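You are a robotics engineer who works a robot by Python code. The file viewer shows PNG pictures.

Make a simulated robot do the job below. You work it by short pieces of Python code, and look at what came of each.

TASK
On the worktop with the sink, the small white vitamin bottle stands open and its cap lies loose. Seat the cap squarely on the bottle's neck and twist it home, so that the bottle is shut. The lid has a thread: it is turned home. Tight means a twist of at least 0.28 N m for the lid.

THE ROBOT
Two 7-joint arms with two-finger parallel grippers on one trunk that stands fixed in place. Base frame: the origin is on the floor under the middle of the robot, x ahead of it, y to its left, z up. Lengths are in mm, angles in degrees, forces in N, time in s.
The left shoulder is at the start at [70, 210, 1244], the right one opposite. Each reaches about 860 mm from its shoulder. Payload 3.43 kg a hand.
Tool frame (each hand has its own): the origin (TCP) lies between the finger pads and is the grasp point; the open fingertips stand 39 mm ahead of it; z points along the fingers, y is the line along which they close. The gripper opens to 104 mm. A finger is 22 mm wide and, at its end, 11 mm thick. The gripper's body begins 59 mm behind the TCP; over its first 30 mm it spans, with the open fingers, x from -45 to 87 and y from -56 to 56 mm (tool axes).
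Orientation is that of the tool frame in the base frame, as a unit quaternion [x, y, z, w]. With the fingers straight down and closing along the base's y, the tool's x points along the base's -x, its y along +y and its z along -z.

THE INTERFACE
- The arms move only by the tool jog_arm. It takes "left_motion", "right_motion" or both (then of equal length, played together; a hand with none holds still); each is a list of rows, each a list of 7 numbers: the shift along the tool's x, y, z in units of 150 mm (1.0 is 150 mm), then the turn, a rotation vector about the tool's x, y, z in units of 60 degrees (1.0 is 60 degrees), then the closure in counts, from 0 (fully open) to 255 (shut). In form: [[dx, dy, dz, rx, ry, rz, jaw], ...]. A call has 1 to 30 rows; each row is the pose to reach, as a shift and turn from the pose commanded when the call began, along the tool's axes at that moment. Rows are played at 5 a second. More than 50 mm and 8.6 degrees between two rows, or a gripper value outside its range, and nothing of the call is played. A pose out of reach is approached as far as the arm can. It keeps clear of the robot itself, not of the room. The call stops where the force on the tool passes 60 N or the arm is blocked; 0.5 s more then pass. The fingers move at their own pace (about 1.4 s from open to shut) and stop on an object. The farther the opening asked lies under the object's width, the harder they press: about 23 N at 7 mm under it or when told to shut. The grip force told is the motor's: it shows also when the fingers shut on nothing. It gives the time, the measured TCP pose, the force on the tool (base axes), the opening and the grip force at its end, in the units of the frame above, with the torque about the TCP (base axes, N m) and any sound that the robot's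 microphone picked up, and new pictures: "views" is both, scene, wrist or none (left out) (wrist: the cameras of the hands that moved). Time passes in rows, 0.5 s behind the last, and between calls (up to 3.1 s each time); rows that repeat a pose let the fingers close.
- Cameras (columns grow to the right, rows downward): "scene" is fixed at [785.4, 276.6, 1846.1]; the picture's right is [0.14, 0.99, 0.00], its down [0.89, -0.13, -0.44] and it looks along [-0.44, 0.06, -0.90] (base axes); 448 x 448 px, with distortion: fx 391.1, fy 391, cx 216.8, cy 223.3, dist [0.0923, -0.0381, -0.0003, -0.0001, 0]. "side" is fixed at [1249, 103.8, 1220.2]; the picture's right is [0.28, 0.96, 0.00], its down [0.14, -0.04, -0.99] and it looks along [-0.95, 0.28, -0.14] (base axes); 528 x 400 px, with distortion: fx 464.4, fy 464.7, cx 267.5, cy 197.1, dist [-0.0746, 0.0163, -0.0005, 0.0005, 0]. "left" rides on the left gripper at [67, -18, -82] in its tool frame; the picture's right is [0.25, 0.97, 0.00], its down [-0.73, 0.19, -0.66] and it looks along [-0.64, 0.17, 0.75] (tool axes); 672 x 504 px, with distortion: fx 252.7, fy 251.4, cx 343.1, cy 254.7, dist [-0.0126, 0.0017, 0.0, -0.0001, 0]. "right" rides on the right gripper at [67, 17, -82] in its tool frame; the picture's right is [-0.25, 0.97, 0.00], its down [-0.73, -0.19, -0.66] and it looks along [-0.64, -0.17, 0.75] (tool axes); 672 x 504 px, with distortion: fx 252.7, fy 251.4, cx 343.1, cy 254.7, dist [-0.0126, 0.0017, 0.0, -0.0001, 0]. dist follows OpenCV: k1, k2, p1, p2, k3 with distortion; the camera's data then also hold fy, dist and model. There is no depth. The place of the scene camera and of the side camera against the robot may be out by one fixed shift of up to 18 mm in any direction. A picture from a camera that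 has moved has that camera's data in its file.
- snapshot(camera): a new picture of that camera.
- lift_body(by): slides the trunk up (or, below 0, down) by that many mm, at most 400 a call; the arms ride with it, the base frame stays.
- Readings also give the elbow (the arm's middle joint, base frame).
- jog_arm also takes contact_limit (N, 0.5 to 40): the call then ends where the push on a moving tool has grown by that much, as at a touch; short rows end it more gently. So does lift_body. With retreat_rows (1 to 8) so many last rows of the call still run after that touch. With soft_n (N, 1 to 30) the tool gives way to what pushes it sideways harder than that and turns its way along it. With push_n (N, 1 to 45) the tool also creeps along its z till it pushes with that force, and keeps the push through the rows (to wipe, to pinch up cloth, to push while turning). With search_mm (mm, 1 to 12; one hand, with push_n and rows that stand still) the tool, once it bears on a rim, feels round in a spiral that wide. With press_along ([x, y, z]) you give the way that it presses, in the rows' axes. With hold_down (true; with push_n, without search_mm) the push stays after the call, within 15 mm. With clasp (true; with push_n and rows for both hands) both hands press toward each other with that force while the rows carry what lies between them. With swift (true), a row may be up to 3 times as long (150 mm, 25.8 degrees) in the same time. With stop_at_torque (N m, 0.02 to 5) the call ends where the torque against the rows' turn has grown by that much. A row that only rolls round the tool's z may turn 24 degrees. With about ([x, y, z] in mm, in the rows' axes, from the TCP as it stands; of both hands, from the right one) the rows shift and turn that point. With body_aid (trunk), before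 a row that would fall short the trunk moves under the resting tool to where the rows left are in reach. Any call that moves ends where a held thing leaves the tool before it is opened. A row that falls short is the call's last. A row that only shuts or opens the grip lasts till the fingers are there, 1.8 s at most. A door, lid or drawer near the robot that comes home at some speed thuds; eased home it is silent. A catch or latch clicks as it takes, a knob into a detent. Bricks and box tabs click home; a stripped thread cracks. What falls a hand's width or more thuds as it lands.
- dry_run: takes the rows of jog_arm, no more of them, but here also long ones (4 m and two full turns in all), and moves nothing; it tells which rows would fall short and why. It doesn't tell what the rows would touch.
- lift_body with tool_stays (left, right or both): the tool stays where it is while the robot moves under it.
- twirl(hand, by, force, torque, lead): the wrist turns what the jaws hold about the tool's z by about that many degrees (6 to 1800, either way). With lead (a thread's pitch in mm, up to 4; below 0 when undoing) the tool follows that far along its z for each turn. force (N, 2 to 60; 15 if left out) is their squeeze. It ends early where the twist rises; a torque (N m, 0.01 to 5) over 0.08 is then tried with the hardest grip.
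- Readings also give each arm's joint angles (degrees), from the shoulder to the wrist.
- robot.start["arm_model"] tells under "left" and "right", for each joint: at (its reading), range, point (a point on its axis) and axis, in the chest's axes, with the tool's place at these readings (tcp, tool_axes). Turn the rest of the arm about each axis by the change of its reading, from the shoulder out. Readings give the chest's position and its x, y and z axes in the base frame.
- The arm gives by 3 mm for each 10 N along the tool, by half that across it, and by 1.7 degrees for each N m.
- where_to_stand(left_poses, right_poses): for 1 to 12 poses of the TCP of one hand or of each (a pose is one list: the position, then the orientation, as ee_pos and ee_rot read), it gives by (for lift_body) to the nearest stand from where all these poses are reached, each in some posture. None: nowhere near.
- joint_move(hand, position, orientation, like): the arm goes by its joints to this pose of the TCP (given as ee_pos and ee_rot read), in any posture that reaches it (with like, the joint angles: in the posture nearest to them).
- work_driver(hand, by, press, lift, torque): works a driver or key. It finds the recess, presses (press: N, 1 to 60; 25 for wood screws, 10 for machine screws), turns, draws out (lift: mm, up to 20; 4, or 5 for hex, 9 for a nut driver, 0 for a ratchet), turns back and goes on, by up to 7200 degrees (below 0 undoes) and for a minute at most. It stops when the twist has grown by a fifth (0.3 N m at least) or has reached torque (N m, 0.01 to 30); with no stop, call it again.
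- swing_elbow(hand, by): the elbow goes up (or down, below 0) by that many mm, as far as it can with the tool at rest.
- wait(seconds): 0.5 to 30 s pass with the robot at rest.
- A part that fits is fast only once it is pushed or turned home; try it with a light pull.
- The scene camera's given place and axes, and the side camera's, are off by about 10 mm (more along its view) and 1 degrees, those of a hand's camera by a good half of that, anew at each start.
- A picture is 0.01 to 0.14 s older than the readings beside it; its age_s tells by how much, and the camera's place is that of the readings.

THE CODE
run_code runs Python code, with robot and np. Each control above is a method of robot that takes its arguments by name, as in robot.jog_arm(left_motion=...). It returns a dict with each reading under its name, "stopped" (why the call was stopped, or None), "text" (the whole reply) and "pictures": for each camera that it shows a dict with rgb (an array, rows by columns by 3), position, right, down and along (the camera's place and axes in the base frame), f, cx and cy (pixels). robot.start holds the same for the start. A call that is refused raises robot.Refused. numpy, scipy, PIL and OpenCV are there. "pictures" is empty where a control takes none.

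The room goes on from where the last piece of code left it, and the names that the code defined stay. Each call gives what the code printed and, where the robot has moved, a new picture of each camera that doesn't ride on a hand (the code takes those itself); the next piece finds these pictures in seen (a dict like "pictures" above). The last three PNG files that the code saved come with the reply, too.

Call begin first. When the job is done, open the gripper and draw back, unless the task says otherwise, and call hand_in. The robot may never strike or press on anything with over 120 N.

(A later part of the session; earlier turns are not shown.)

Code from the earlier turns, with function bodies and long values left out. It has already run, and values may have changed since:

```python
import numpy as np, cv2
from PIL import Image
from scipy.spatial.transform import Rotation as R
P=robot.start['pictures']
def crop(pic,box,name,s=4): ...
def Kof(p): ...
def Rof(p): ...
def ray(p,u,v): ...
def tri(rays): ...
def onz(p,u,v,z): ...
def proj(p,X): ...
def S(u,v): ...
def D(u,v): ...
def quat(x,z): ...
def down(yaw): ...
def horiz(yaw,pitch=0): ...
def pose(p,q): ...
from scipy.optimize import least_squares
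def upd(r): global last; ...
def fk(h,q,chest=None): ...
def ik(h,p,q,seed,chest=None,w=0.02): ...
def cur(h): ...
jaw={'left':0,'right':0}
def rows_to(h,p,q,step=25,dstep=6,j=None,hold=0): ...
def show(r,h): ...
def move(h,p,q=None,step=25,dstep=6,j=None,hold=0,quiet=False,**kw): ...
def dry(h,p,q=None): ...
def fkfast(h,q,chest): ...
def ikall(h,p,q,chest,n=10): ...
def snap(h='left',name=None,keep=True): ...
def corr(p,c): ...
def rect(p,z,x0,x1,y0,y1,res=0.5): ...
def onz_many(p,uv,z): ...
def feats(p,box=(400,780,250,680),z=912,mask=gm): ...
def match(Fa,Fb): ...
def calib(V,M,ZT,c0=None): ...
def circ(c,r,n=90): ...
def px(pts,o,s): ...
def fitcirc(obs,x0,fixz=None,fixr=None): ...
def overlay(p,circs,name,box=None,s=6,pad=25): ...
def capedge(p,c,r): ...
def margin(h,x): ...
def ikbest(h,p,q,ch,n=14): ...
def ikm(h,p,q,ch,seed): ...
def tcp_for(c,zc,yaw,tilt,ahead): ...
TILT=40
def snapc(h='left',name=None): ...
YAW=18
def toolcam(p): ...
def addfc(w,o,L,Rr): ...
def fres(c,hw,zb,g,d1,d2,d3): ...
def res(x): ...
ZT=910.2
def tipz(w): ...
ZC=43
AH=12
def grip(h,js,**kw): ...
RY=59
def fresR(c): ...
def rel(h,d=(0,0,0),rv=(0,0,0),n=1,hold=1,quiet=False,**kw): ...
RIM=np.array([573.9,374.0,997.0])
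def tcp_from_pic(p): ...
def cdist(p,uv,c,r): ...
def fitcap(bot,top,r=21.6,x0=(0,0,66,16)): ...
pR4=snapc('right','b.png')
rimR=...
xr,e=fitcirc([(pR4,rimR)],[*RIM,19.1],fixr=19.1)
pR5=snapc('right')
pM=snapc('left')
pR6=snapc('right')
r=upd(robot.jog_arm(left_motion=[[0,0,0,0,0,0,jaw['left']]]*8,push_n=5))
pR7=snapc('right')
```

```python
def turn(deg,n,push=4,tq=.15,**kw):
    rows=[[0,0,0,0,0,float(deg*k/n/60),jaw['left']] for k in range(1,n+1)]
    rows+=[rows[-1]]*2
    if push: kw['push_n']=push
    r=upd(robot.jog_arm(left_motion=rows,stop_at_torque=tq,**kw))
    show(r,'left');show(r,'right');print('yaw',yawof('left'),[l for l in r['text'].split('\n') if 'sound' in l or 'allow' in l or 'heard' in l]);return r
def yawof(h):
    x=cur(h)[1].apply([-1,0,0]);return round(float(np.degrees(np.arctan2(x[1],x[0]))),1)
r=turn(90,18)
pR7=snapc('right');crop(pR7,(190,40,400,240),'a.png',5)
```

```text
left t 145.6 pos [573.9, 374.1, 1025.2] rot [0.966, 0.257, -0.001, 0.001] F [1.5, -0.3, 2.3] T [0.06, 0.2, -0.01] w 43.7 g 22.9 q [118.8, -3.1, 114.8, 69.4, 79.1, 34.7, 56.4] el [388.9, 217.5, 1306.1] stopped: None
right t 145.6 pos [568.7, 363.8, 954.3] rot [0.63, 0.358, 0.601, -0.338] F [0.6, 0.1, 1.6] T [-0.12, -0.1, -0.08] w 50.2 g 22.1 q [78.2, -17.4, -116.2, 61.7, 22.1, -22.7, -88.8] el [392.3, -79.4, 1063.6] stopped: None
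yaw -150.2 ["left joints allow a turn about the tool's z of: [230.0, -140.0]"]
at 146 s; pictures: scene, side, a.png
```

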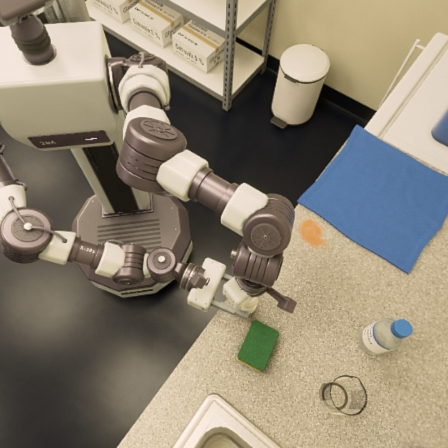

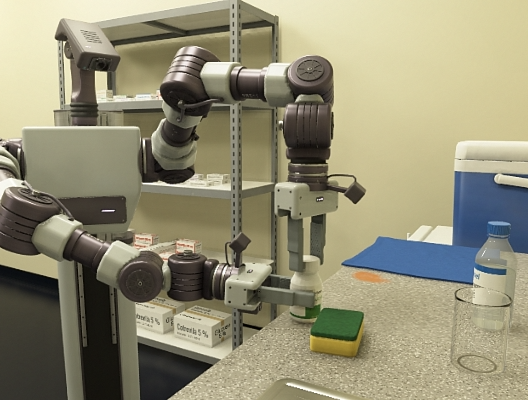

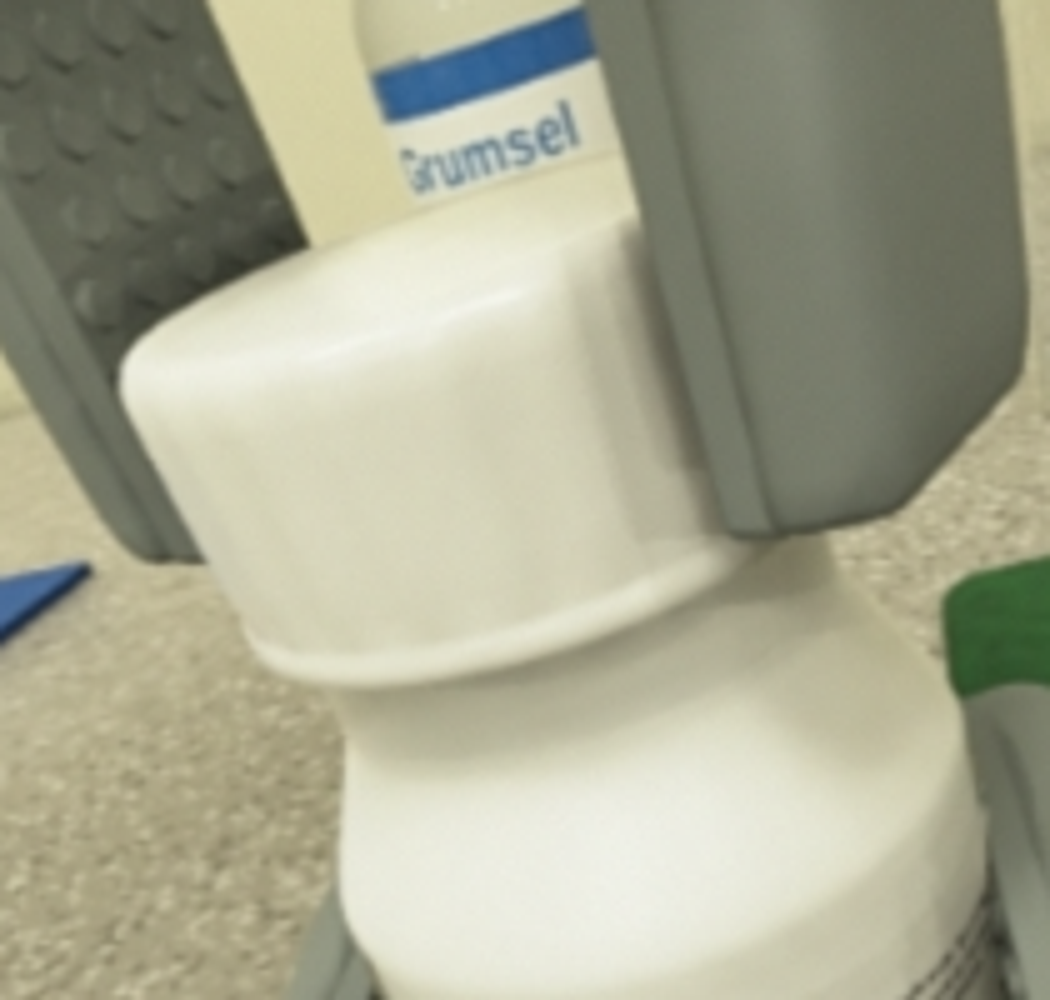

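```python
r=turn(100,20)
pR7=snapc('right');crop(pR7,(190,40,400,240),'a.png',4)
if r['stopped'] is None:
    r=turn(100,20)
    pR7=snapc('right');crop(pR7,(190,40,400,240),'b.png',4)
```

```text
left t 150.4 pos [574.6, 374.0, 1024.4] rot [0.819, -0.574, 0.001, 0.001] F [-0.7, 1.0, 4.4] T [0.09, 0.05, 0.01] w 43.7 g 22.1 q [116.0, -3.4, 109.0, 66.9, 85.0, 30.1, -40.6] el [397.8, 216.3, 1295.1] stopped: None
right t 150.4 pos [568.7, 363.7, 954.2] rot [0.631, 0.358, 0.599, -0.338] F [0.9, -2.3, 1.2] T [0.0, -0.05, -0.07] w 50.2 g 21.8 q [78.2, -17.3, -116.1, 61.7, 21.9, -22.7, -88.7] el [392.3, -79.4, 1063.6] stopped: None
yaw 110.0 ["left joints allow a turn about the tool's z of: [130.0, -240.0]"]
left t 153.6 pos [574.9, 375.9, 1023.7] rot [-0.41, 0.912, -0.002, -0.001] F [-1.2, 1.1, 0.4] T [0.07, 0.06, -0.24] w 43.7 g 22.3 q [116.0, -3.3, 109.3, 66.7, 84.8, 30.5, -101.9] el [392.2, 218.5, 1292.6] stopped: stopped in row 14 (left hand): the torque grew by the amount asked; the commanded pose is now the measured one
right t 153.6 pos [568.8, 363.9, 954.3] rot [0.631, 0.357, 0.599, -0.34] F [1.2, -1.4, 1.1] T [0.03, 0.05, 0.23] w 50.2 g 21.5 q [78.2, -17.3, -116.0, 61.8, 21.9, -22.5, -88.6] el [392.3, -79.4, 1063.6] stopped: stopped in row 14 (left hand): the torque grew by the amount asked; the commanded pose is now the measured one
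yaw 48.4 ["left joints allow a turn about the tool's z of: [70.0, -300.0]"]
at 154 s; pictures: scene, side, a.png, b.png
```

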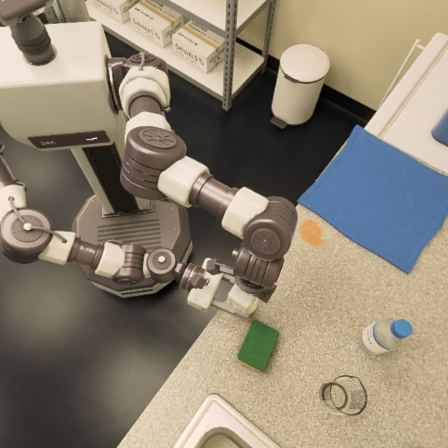

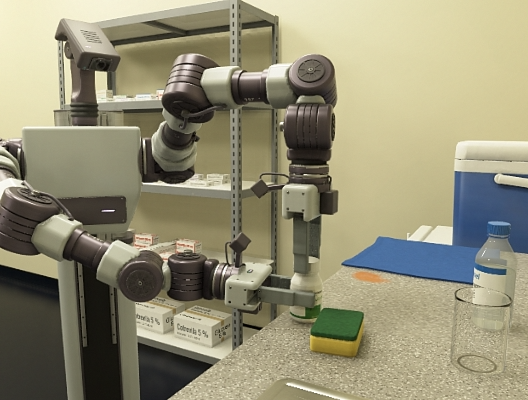

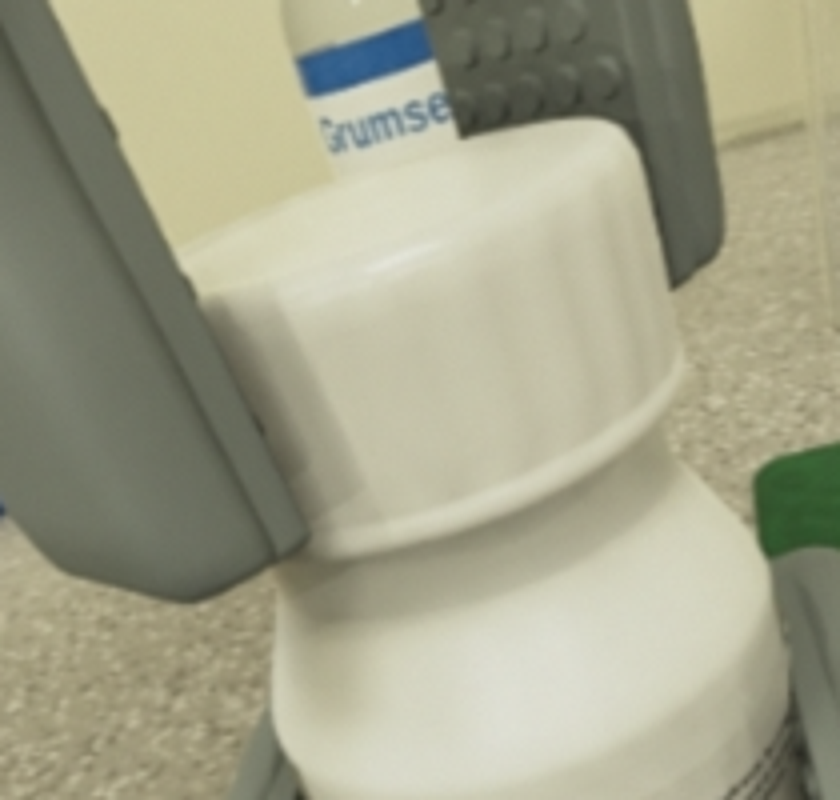

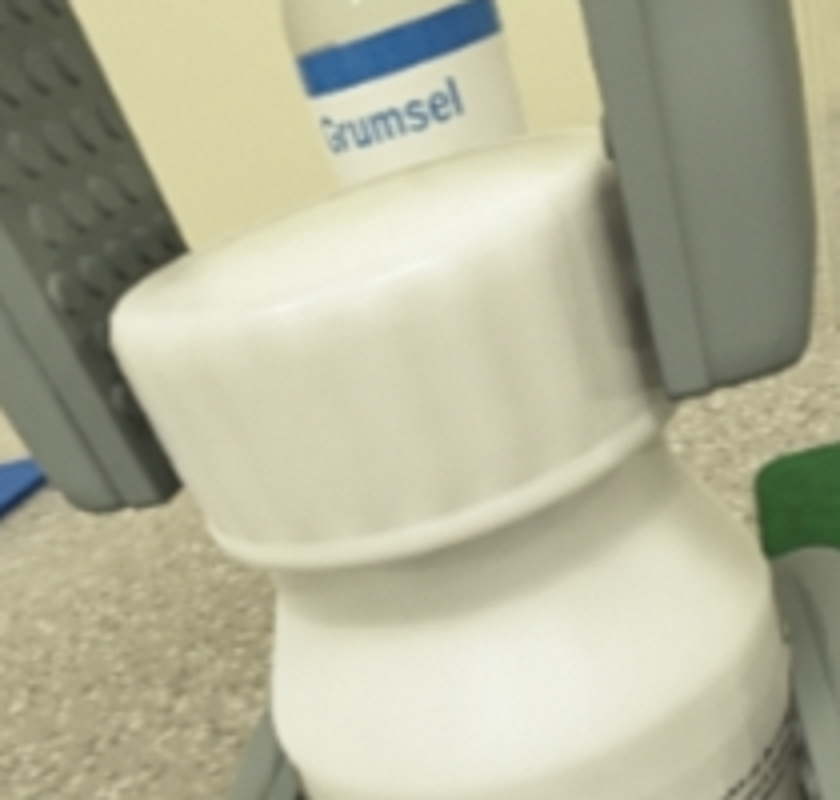

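```python
def nudge(deg,hold=3):
    rows=[[0,0,0,0,0,float(deg/60),jaw['left']]]*(1+hold)
    r=upd(robot.jog_arm(left_motion=rows))
    print('yaw',yawof('left'),'j7',r['left_joint angles'][6],'z',r['left_ee_pos'][2],'F',r['left_mean force'],'TL',r['left_torque'],'TR',r['right_torque'],r['stopped'],[l for l in r['text'].split('\n') if 'sound' in l or 'heard' in l])
    return r
pR8=snapc('right');pL8=snapc('left')
for i in range(4):
    r=nudge(1)
    if abs(r['left_torque'][2])>0.36: break
```

```text
yaw 48.0 j7 -102.7 z 1023.7 F [-0.36, 2.21, -0.84] TL [0.07, 0.05, 0.0] TR [0.08, 0.06, -0.02] None []
yaw 46.9 j7 -104.7 z 1023.7 F [-0.21, 0.47, -0.06] TL [0.05, -0.05, 0.26] TR [0.07, -0.01, -0.26] None []
yaw 46.1 j7 -106.5 z 1023.7 F [-0.05, 1.05, -0.24] TL [0.0, -0.04, 0.27] TR [0.0, 0.02, -0.28] None []
yaw 45.0 j7 -108.2 z 1023.6 F [-0.27, -0.09, 0.1] TL [0.0, 0.04, 0.25] TR [0.01, -0.06, -0.25] None []
at 158 s; pictures: scene, side
```

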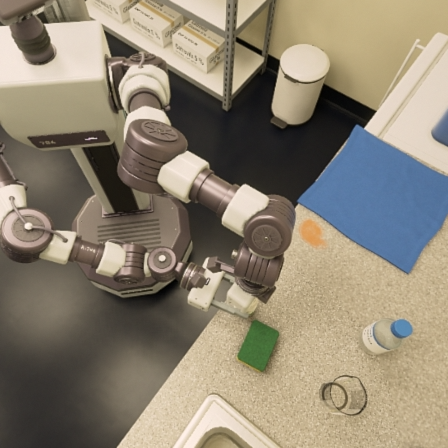

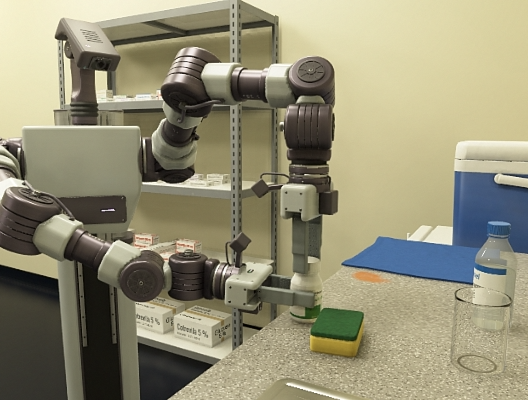

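```python
for i in range(4):
    r=nudge(2)
    if abs(r['left_torque'][2])>0.38: break
pR9=snapc('right');pL9=snapc('left')
def side(ps,box,name,s=4):
    ims=[cv2.resize(np.ascontiguousarray(p['rgb'][box[1]:box[3],box[0]:box[2]]),None,fx=s,fy=s,interpolation=cv2.INTER_CUBIC) for p in ps]
    Image.fromarray(np.hstack(ims)).save(name)
side([pR6,pR8,pR9],(210,60,410,335),'a.png',3)
side([pL8,pL9],(280,130,420,280),'b.png',5)
```

```text
yaw 43.1 j7 -111.0 z 1023.0 F [0.8, 1.33, -0.18] TL [0.04, -0.04, 0.28] TR [0.08, 0.02, -0.27] None []
yaw 41.0 j7 -113.7 z 1021.9 F [0.07, -0.01, -0.12] TL [0.0, -0.03, 0.34] TR [0.02, -0.07, -0.31] None []
yaw 39.2 j7 -115.4 z 1021.9 F [0.66, -0.97, -0.45] TL [0.0, -0.06, 0.35] TR [0.01, -0.05, -0.4] None []
yaw 36.7 j7 -118.4 z 1021.9 F [-0.04, 0.05, -0.23] TL [0.01, -0.04, 0.46] TR [0.0, 0.03, -0.4] None []
at 161 s; pictures: scene, side, a.png, b.png
```

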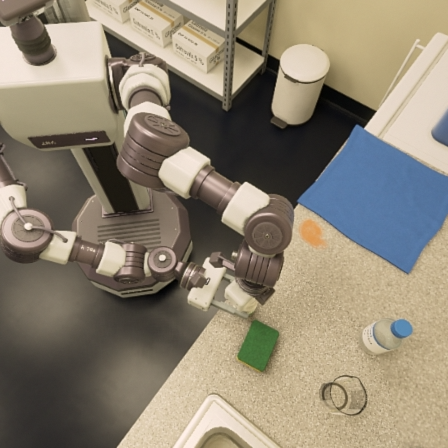

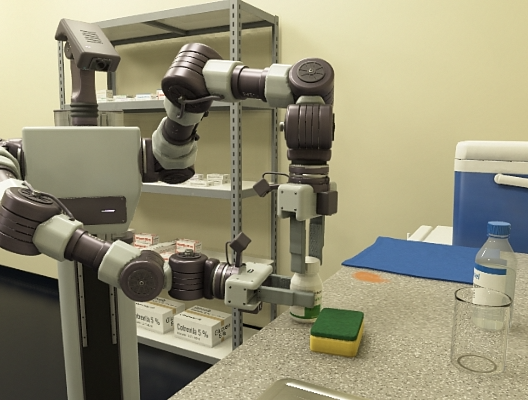

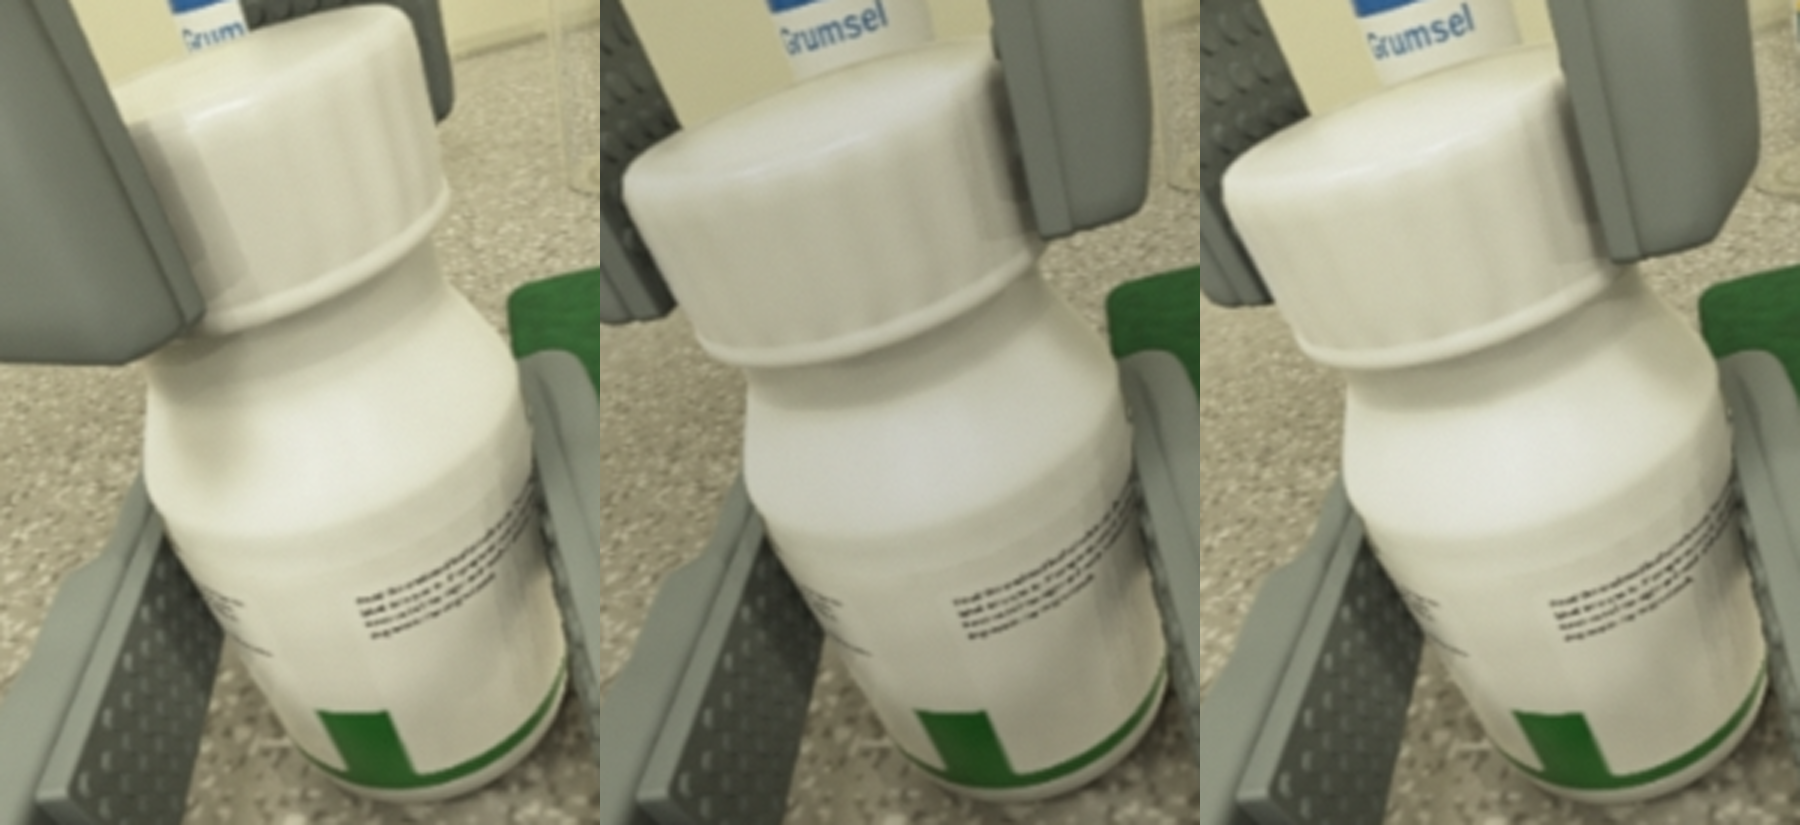

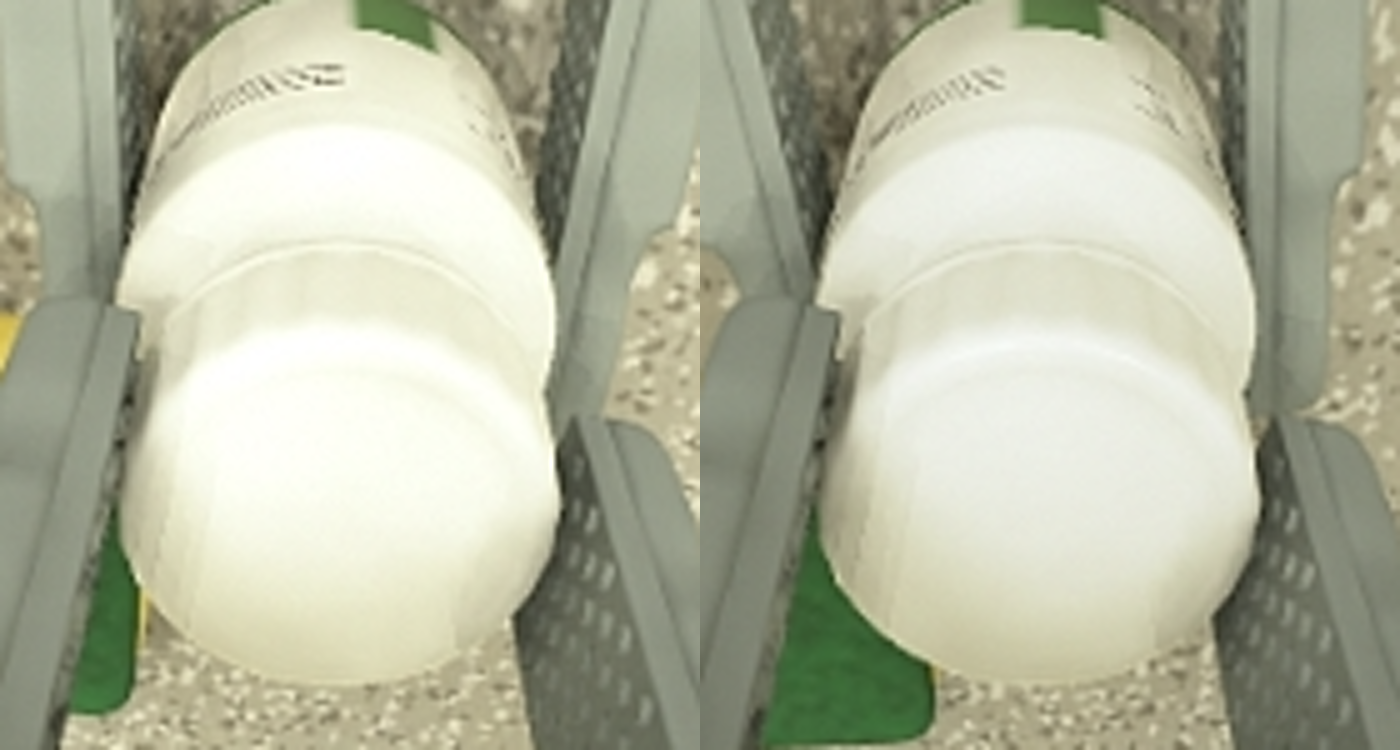

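```python
T=[]
for i in range(4):
    r=upd(robot.wait(seconds=.5));T.append((r['left_torque'][2],r['right_torque'][2]))
print(T,np.mean(T,0))
grip('left',[165,155,145,135,120,110,110])
rel('left',(0,0,-45),n=8,hold=2)
pR10=snapc('right','a.png');pL10=snapc('left')
crop(pR10,(200,50,410,250),'b.png',5)
sd_=robot.snapshot(camera='side')['pictures']['side'];crop(sd_,(265,235,355,330),'c.png',10)
```

```text
[(0.44, -0.41), (0.41, -0.37), (0.42, -0.4), (0.41, -0.41)] [ 0.42 -0.4 ]
left t 165.2 pos [575.3, 374.3, 1022.3] rot [-0.317, 0.949, 0.0, -0.002] F [-0.1, 0.1, 0.5] T [0.01, 0.01, 0.01] w 59.4 g 0.1 q [120.3, -2.4, 118.5, 70.3, 75.3, 37.3, -118.0] el [384.1, 221.4, 1311.9] stopped: None
left t 167.6 pos [574.9, 375.1, 1067.8] rot [-0.317, 0.949, 0.0, -0.002] F [-0.8, -1.6, -0.1] T [0.04, -0.01, -0.03] w 59.4 g 0.0 q [126.3, 0.1, 123.5, 67.5, 74.5, 45.8, -115.9] el [363.0, 235.5, 1341.5] stopped: None
at 168 s; pictures: scene, side, a.png, b.png, c.png
```

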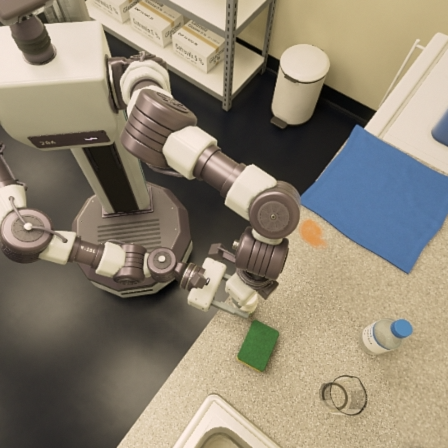

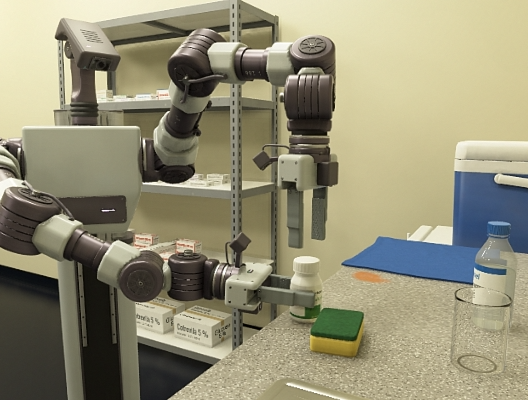

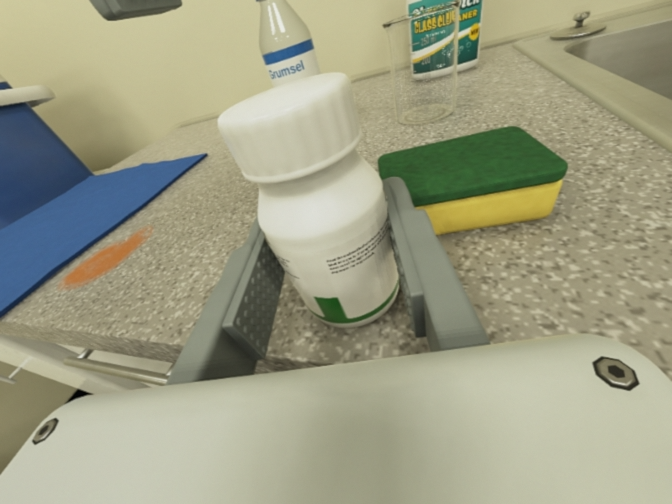

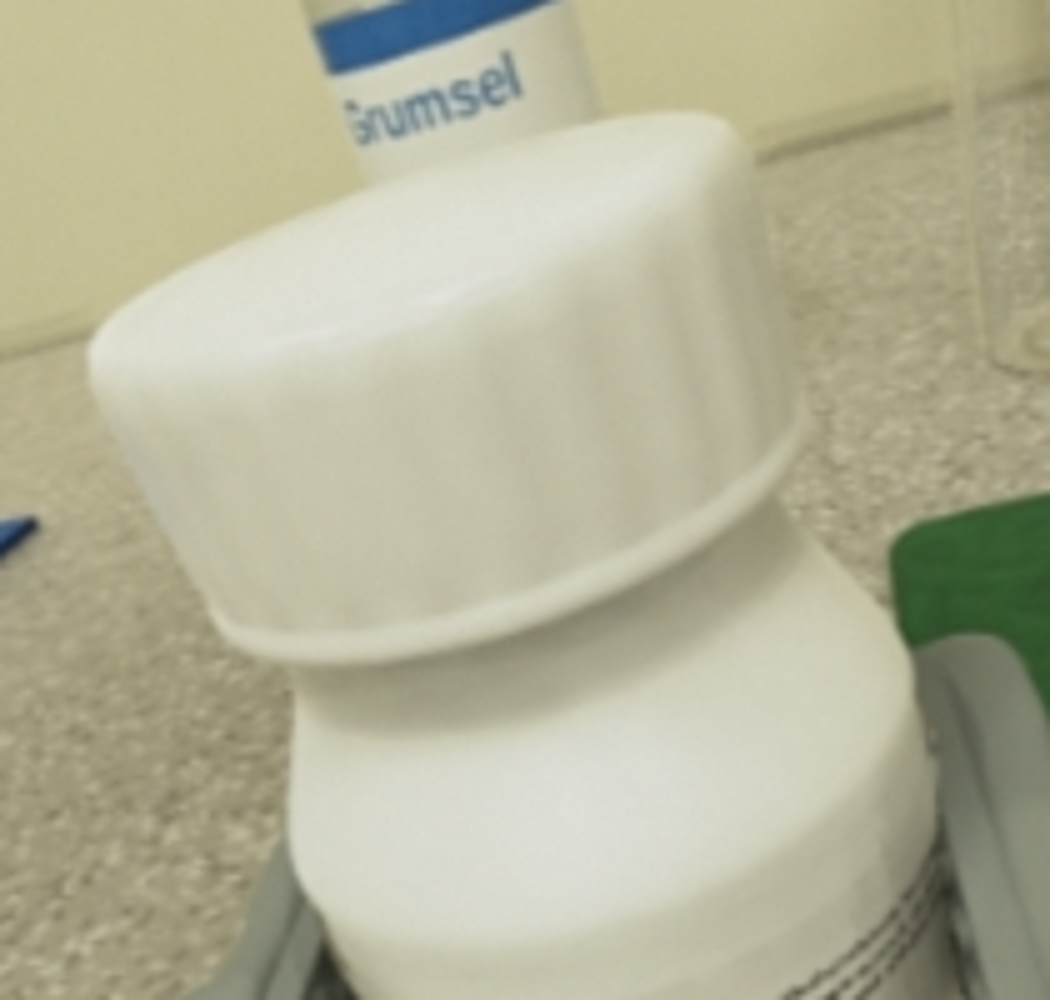

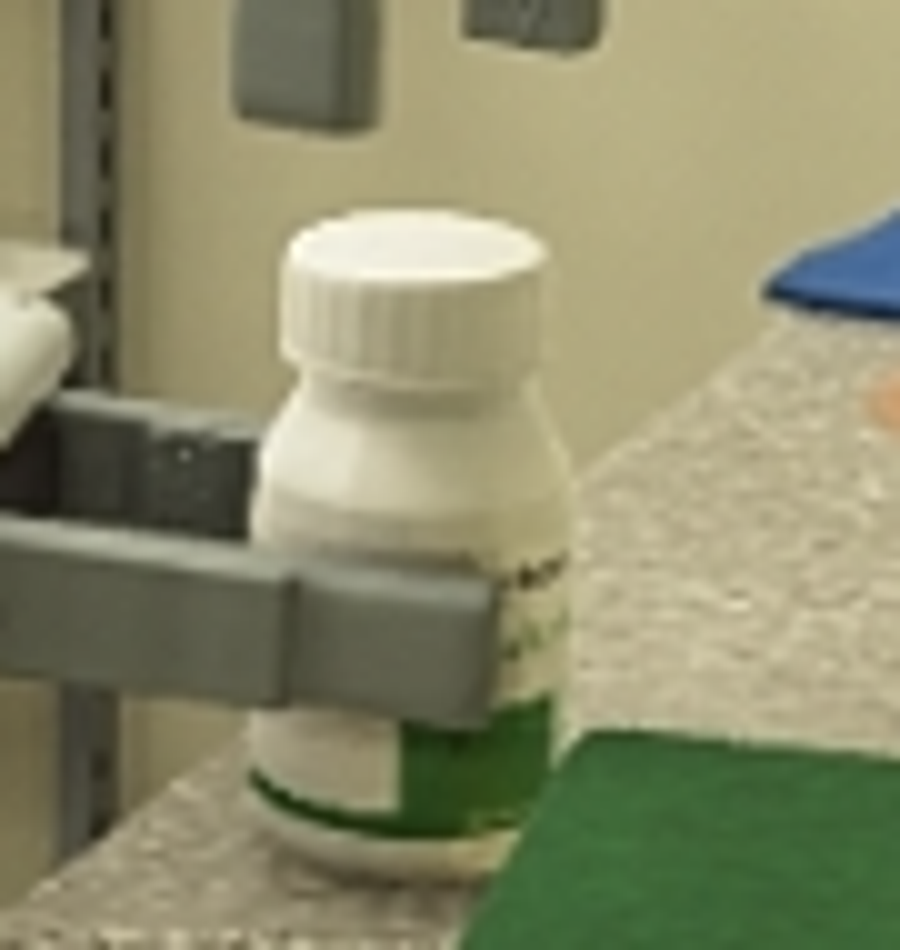

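```python
def circ3(c,r,tx,ty,n=1440):
    return R.from_rotvec(np.radians([tx,ty,0])).apply(circ([0,0,0],r,n))+np.array(c)
def cd3(p,uv,c,r,tx,ty):
    C=proj(p,circ3(c,r,tx,ty));k=np.linalg.norm(uv[:,None]-C[None],axis=2).argmin(1)
    T=C[(k+1)%1440]-C[k-1];T/=np.linalg.norm(T,axis=1)[:,None];e=uv-C[k];return T[:,0]*e[:,1]-T[:,1]*e[:,0]
cb=px([(225,640),(270,660),(340,666),(420,658),(500,640),(600,603),(690,557),(760,505),(800,455)],(200,50),5)
s1=least_squares(lambda x:cd3(pR4,rimR,x[:3],19.1,x[3],x[4]),[575,373,997,.1,.1],x_scale=1,diff_step=1e-4);print('rim',s1.x)
s3=least_squares(lambda x:cd3(pR10,cb,[x[0],x[1],x[2]],21.6,x[3],x[4]),[575,373,991,.1,.1],diff_step=1e-4);print('cap bottom',s3.x,np.sqrt(np.mean(s3.fun**2)))
overlay(pR10,[([*xr[:2],991.3],21.6),([*xr[:2],1008],20.8)],'a.png',s=5);
grip('right',[145,135,128,120,105,90,80,80])
rel('right',(3,0,-60),n=12,hold=0)
rel('right',(20,0,-90),n=6,hold=1)
pR11=snapc('right','b.png')
```

```text
rim [575.14 373.59 996.91   0.65   0.2 ]
cap bottom [574.87 371.39 993.69   2.49  -0.52] 0.049349126028271205
right t 170.0 pos [568.9, 365.2, 952.2] rot [0.63, 0.356, 0.602, -0.338] F [-0.6, 0.5, -0.2] T [-0.03, -0.01, -0.04] w 71.6 g 0.0 q [77.9, -17.4, -116.3, 61.5, 22.6, -22.8, -89.1] el [392.3, -78.4, 1066.5] stopped: None
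right t 172.9 pos [537.9, 312.9, 959.7] rot [0.63, 0.355, 0.602, -0.338] F [-0.2, 1.2, 0.0] T [-0.06, -0.02, -0.01] w 71.6 g 0.1 q [80.7, -8.1, -117.7, 81.4, 27.7, -31.8, -94.9] el [411.3, -130.1, 1077.8] stopped: None
right t 174.6 pos [491.5, 236.5, 984.8] rot [0.631, 0.355, 0.602, -0.337] F [-0.3, -0.6, -0.5] T [0.0, -0.03, 0.0] w 71.6 g 0.2 q [85.1, 3.1, -120.5, 105.2, 36.3, -41.0, -104.6] el [423.2, -203.5, 1096.2] stopped: None
at 175 s; pictures: scene, side, a.png, b.png
```

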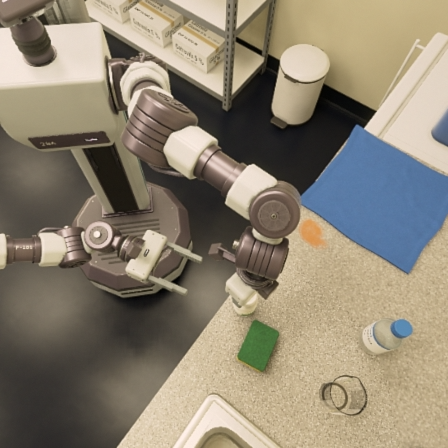

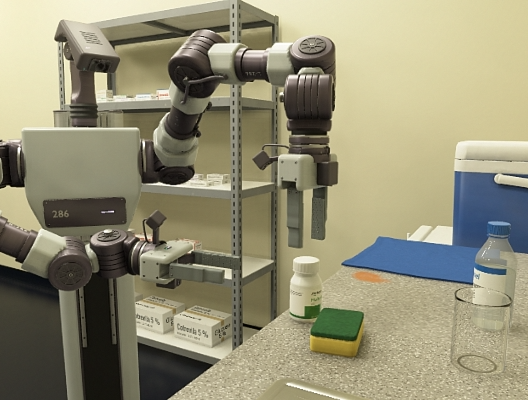

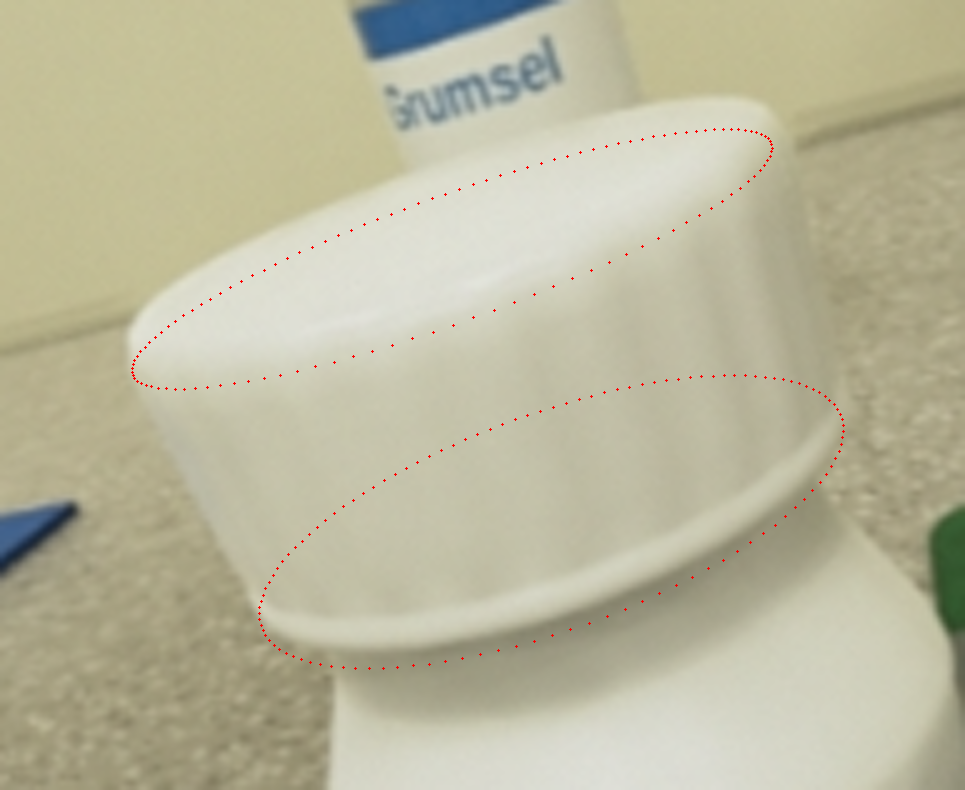

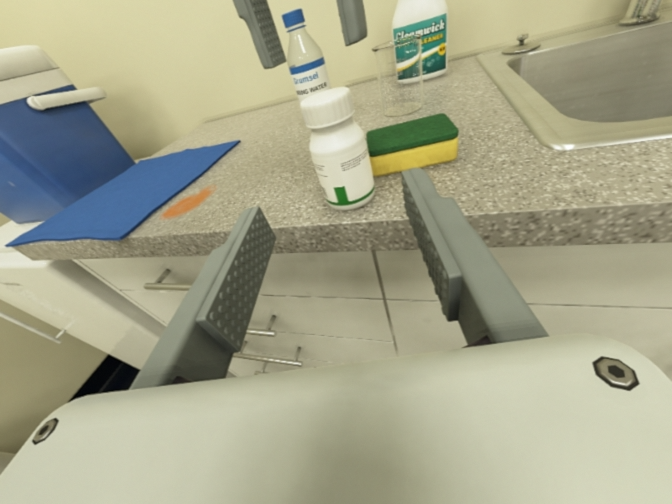

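```python
move('right',[470,110,1010],horiz(RY,10),step=20)
move('left',[565,400,1090],down(-270),j=80)
move('left',[560,420,1090],down(-175))
SP2=np.array([574.,374.])
dry('left',tcp_for(SP2,ZT+ZC,5,TILT,AH)+[-30,0,100],horiz(5,TILT))
move('left',tcp_for(SP2,ZT+ZC,5,TILT,AH)+[-30,0,100],horiz(5,TILT),dstep=5,hold=2)
pN=snapc('left','a.png')
overlay(pN,[([*SP2,1008.5],21),([*SP2,ZT+4],26.3),([*SP2,ZT+60],26.3)],'b.png',s=6);
```

```text
right t 176.6 pos [468.8, 110.3, 1009.0] rot [0.666, 0.377, 0.56, -0.318] F [0.1, 0.4, 0.6] T [-0.02, 0.04, 0.02] w 71.6 g 0.1 q [94.3, 23.9, -122.3, 128.0, 27.4, -41.2, -101.5] el [407.0, -326.7, 1150.3] stopped: None
left t 178.9 pos [564.7, 398.5, 1092.0] rot [-0.706, 0.708, -0.004, 0.002] F [0.0, -0.5, 0.0] T [-0.02, -0.01, 0.02] w 71.2 g 0.1 q [133.5, 4.8, 132.6, 70.8, 60.7, 54.6, -73.5] el [341.1, 260.7, 1374.2] stopped: None
left t 182.8 pos [560.4, 421.7, 1088.7] rot [0.999, 0.044, -0.003, 0.001] F [-0.1, 1.0, 0.0] T [0.03, 0.01, 0.01] w 71.2 g 0.1 q [134.9, 8.1, 136.1, 70.6, 53.2, 58.4, 15.6] el [329.9, 280.5, 1375.6] stopped: None
every row is in reach
left t 186.2 pos [535.2, 372.4, 1059.6] rot [0.905, 0.039, 0.423, -0.022] F [-0.6, -0.2, 0.3] T [0.01, 0.01, 0.0] w 71.2 g 0.2 q [141.0, -4.7, 129.0, 127.5, 52.7, -23.7, -21.4] el [308.9, 205.4, 1409.9] stopped: None
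at 186 s; pictures: scene, side, a.png, b.png
```

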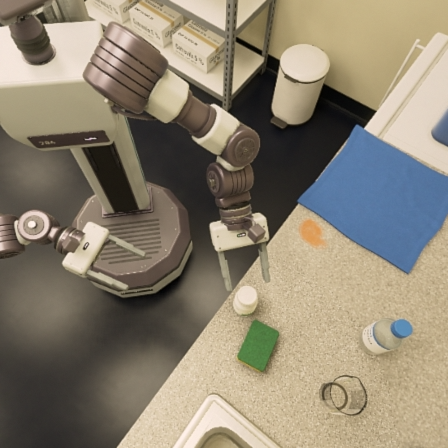

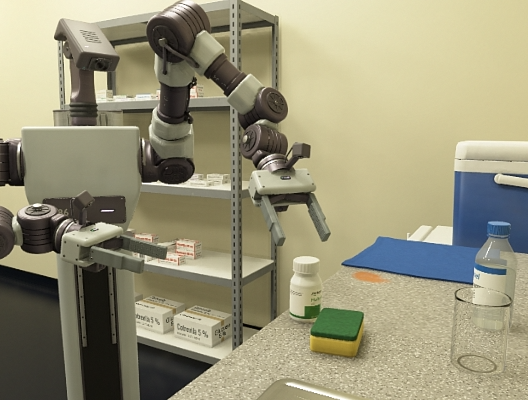

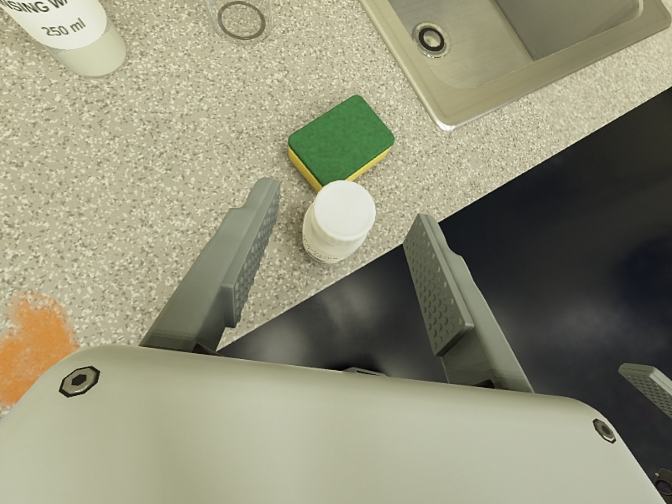

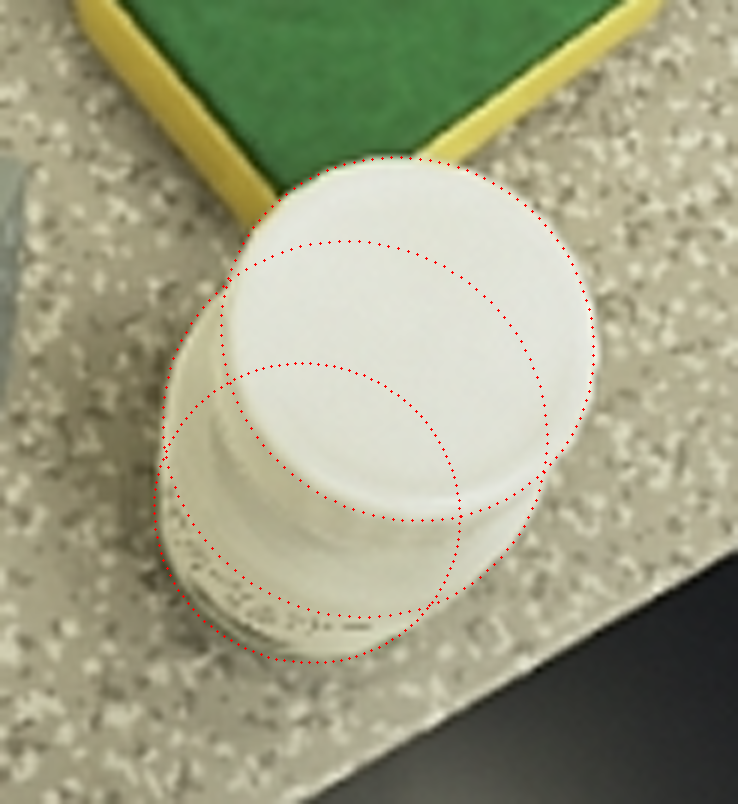

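```python
tgt=tcp_for(SP2,ZT+ZC,5,TILT,AH)
move('left',tgt+[-15,-1,50],horiz(5,TILT),step=8,hold=1)
r=move('left',tgt,horiz(5,TILT),step=4,hold=2,contact_limit=4)
pN=snapc('left','a.png')
```

```text
left t 188.0 pos [550.1, 372.6, 1011.8] rot [0.905, 0.042, 0.422, -0.019] F [0.1, 0.1, 0.1] T [0.01, 0.02, 0.01] w 71.2 g 0.1 q [131.7, -4.2, 129.5, 125.0, 55.7, -30.6, -20.3] el [349.1, 206.6, 1371.6] stopped: None
left t 191.4 pos [565.1, 371.8, 961.6] rot [0.906, 0.039, 0.421, -0.017] F [-0.6, 0.4, 0.1] T [0.03, 0.0, 0.03] w 71.2 g 0.0 q [119.9, -5.6, 127.0, 120.3, 60.9, -37.7, -17.5] el [387.6, 200.6, 1306.4] stopped: None
at 191 s; pictures: scene, side, a.png
```

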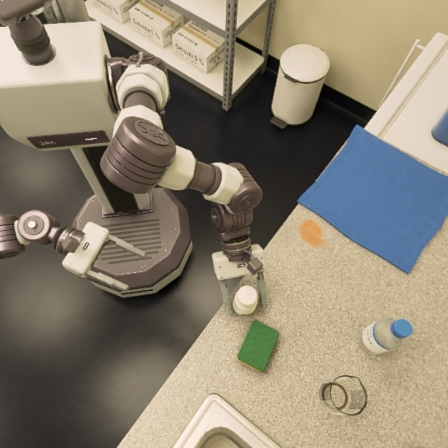

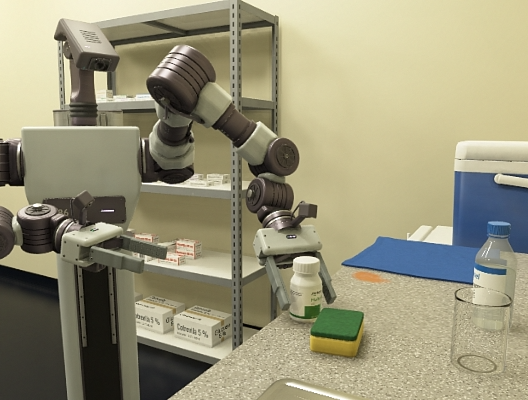

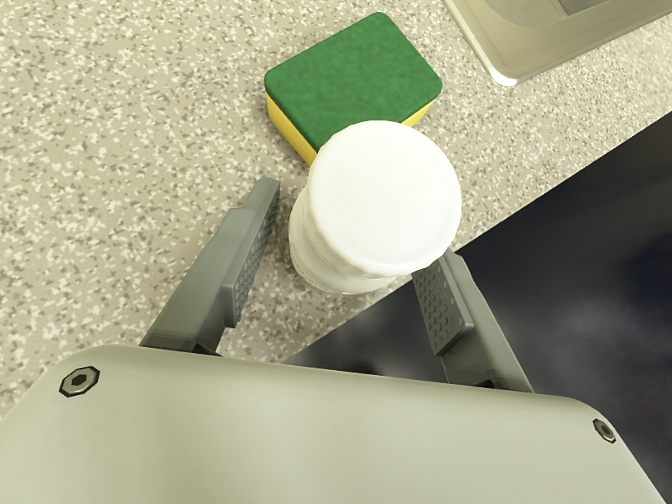

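```python
grip('left',[100,115,125,133,140,146,146])
move('left',tcp_for(SP2+[-3,0],ZT+ZC+55,5,TILT,AH),horiz(5,TILT),step=8)
BF=np.array([613.,632.])
move('left',tcp_for([585,615],ZT+ZC+55,YAW,TILT,AH),horiz(YAW,TILT),step=18)
move('left',tcp_for(BF,ZT+ZC+15,YAW,TILT,AH),horiz(YAW,TILT),step=8,hold=2)
pO=snapc('left','a.png')
```

```text
left t 193.6 pos [563.5, 371.9, 960.4] rot [0.905, 0.039, 0.422, -0.016] F [-0.7, -0.3, -0.1] T [0.02, -0.06, 0.01] w 51.2 g 22.5 q [119.9, -5.3, 127.1, 120.5, 61.2, -38.1, -18.0] el [389.7, 198.6, 1306.6] stopped: None
left t 195.5 pos [564.1, 373.4, 1014.8] rot [0.905, 0.037, 0.422, -0.019] F [0.4, -0.2, -0.8] T [0.01, 0.0, 0.02] w 51.2 g 21.9 q [126.6, -8.2, 122.6, 121.7, 62.4, -30.4, -16.2] el [366.2, 184.2, 1342.7] stopped: None
left t 199.5 pos [575.1, 613.7, 1017.3] rot [0.895, 0.144, 0.417, -0.068] F [0.7, -0.5, -1.5] T [-0.01, 0.01, -0.03] w 51.2 g 22.4 q [121.2, 18.2, 115.0, 86.6, 55.4, -18.8, 0.3] el [357.2, 347.3, 1304.5] stopped: None
left t 201.4 pos [603.6, 627.7, 976.3] rot [0.895, 0.141, 0.419, -0.064] F [0.0, -0.1, -1.2] T [0.0, 0.03, 0.02] w 51.2 g 22.0 q [114.5, 22.0, 119.8, 76.5, 51.3, -19.5, 5.5] el [367.3, 365.4, 1261.5] stopped: None
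at 201 s; pictures: scene, side, a.png
```

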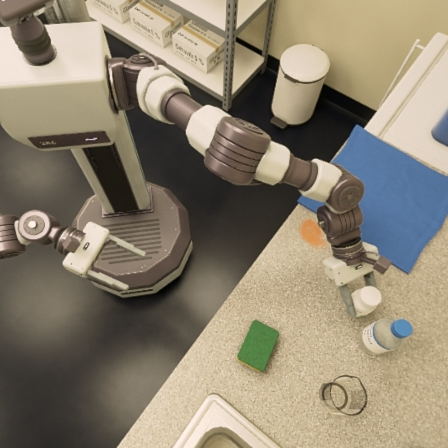

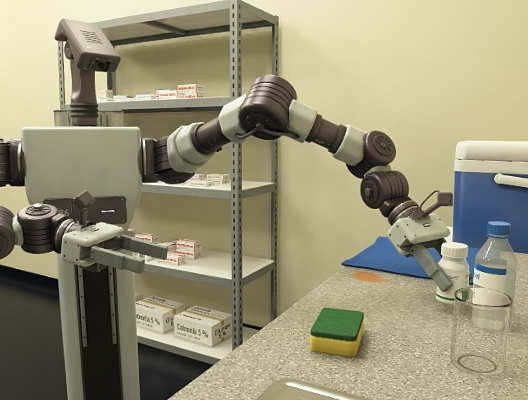

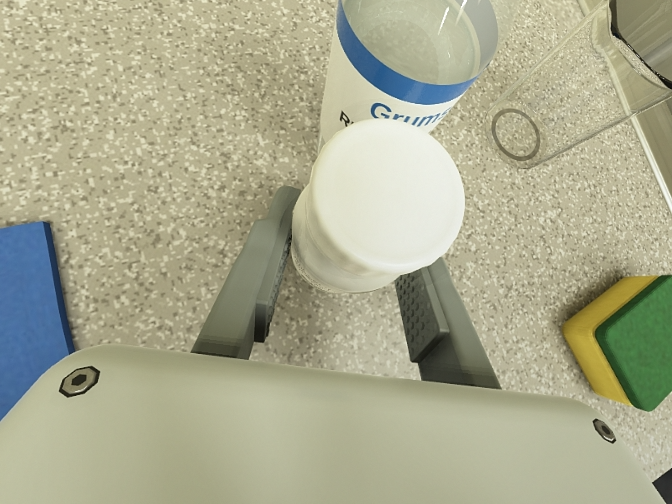

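```python
r=move('left',tcp_for(BF,ZT+ZC-7,YAW,TILT,AH),horiz(YAW,TILT),step=1,contact_limit=3)
assert r['stopped'] and r['left_ee_pos'][2]<964
grip('left',[140,132,125,118,105,92,80,80])
rel('left',(10,0,-85),n=12,hold=0)
move('left',[490,580,1090],horiz(YAW,TILT),step=15,j=0,hold=3)
pZ=snapc('left','a.png')
b=np.asarray(robot.snapshot(camera='scene')['pictures']['scene']['rgb'])
im=np.hstack([P['scene']['rgb'][120:448,170:448],b[120:448,170:448]]).astype(np.uint8)
Image.fromarray(cv2.resize(im,None,fx=3,fy=3,interpolation=cv2.INTER_CUBIC)).save('b.png')
sd_=robot.snapshot(camera='side')['pictures']['side'];crop(sd_,(400,210,528,340),'c.png',7)
```

```text
left t 205.6 pos [603.0, 630.6, 959.8] rot [0.895, 0.141, 0.418, -0.064] F [0.2, 0.5, -1.6] T [0.0, -0.04, -0.03] w 51.2 g 21.3 q [112.6, 22.6, 120.8, 75.8, 50.8, -20.8, 5.6] el [367.9, 368.8, 1254.8] stopped: stopped in row 19 (left hand): the force on the tool changed by as much as was asked; the commanded pose now lies on the row's line, as far along as the tool got
left t 208.2 pos [603.2, 630.3, 959.3] rot [0.896, 0.141, 0.416, -0.062] F [0.3, 0.7, 0.6] T [-0.04, -0.01, -0.01] w 71.7 g 0.0 q [112.5, 22.6, 120.7, 75.6, 50.7, -20.4, 5.9] el [368.9, 372.4, 1252.8] stopped: None
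left t 211.0 pos [547.8, 610.9, 1023.8] rot [0.896, 0.141, 0.417, -0.064] F [0.0, 1.1, -0.8] T [0.04, -0.03, -0.01] w 71.7 g 0.0 q [122.5, 18.6, 111.4, 91.1, 60.8, -19.9, -4.5] el [351.6, 351.4, 1312.7] stopped: None
left t 213.1 pos [490.2, 580.3, 1090.2] rot [0.896, 0.139, 0.417, -0.067] F [-0.1, 0.5, -1.1] T [0.01, 0.0, -0.01] w 103.5 g 0.1 q [133.4, 13.0, 102.6, 105.9, 68.2, -14.6, -14.9] el [320.5, 317.6, 1371.9] stopped: None
at 213 s; pictures: scene, side, a.png, b.png, c.png
```

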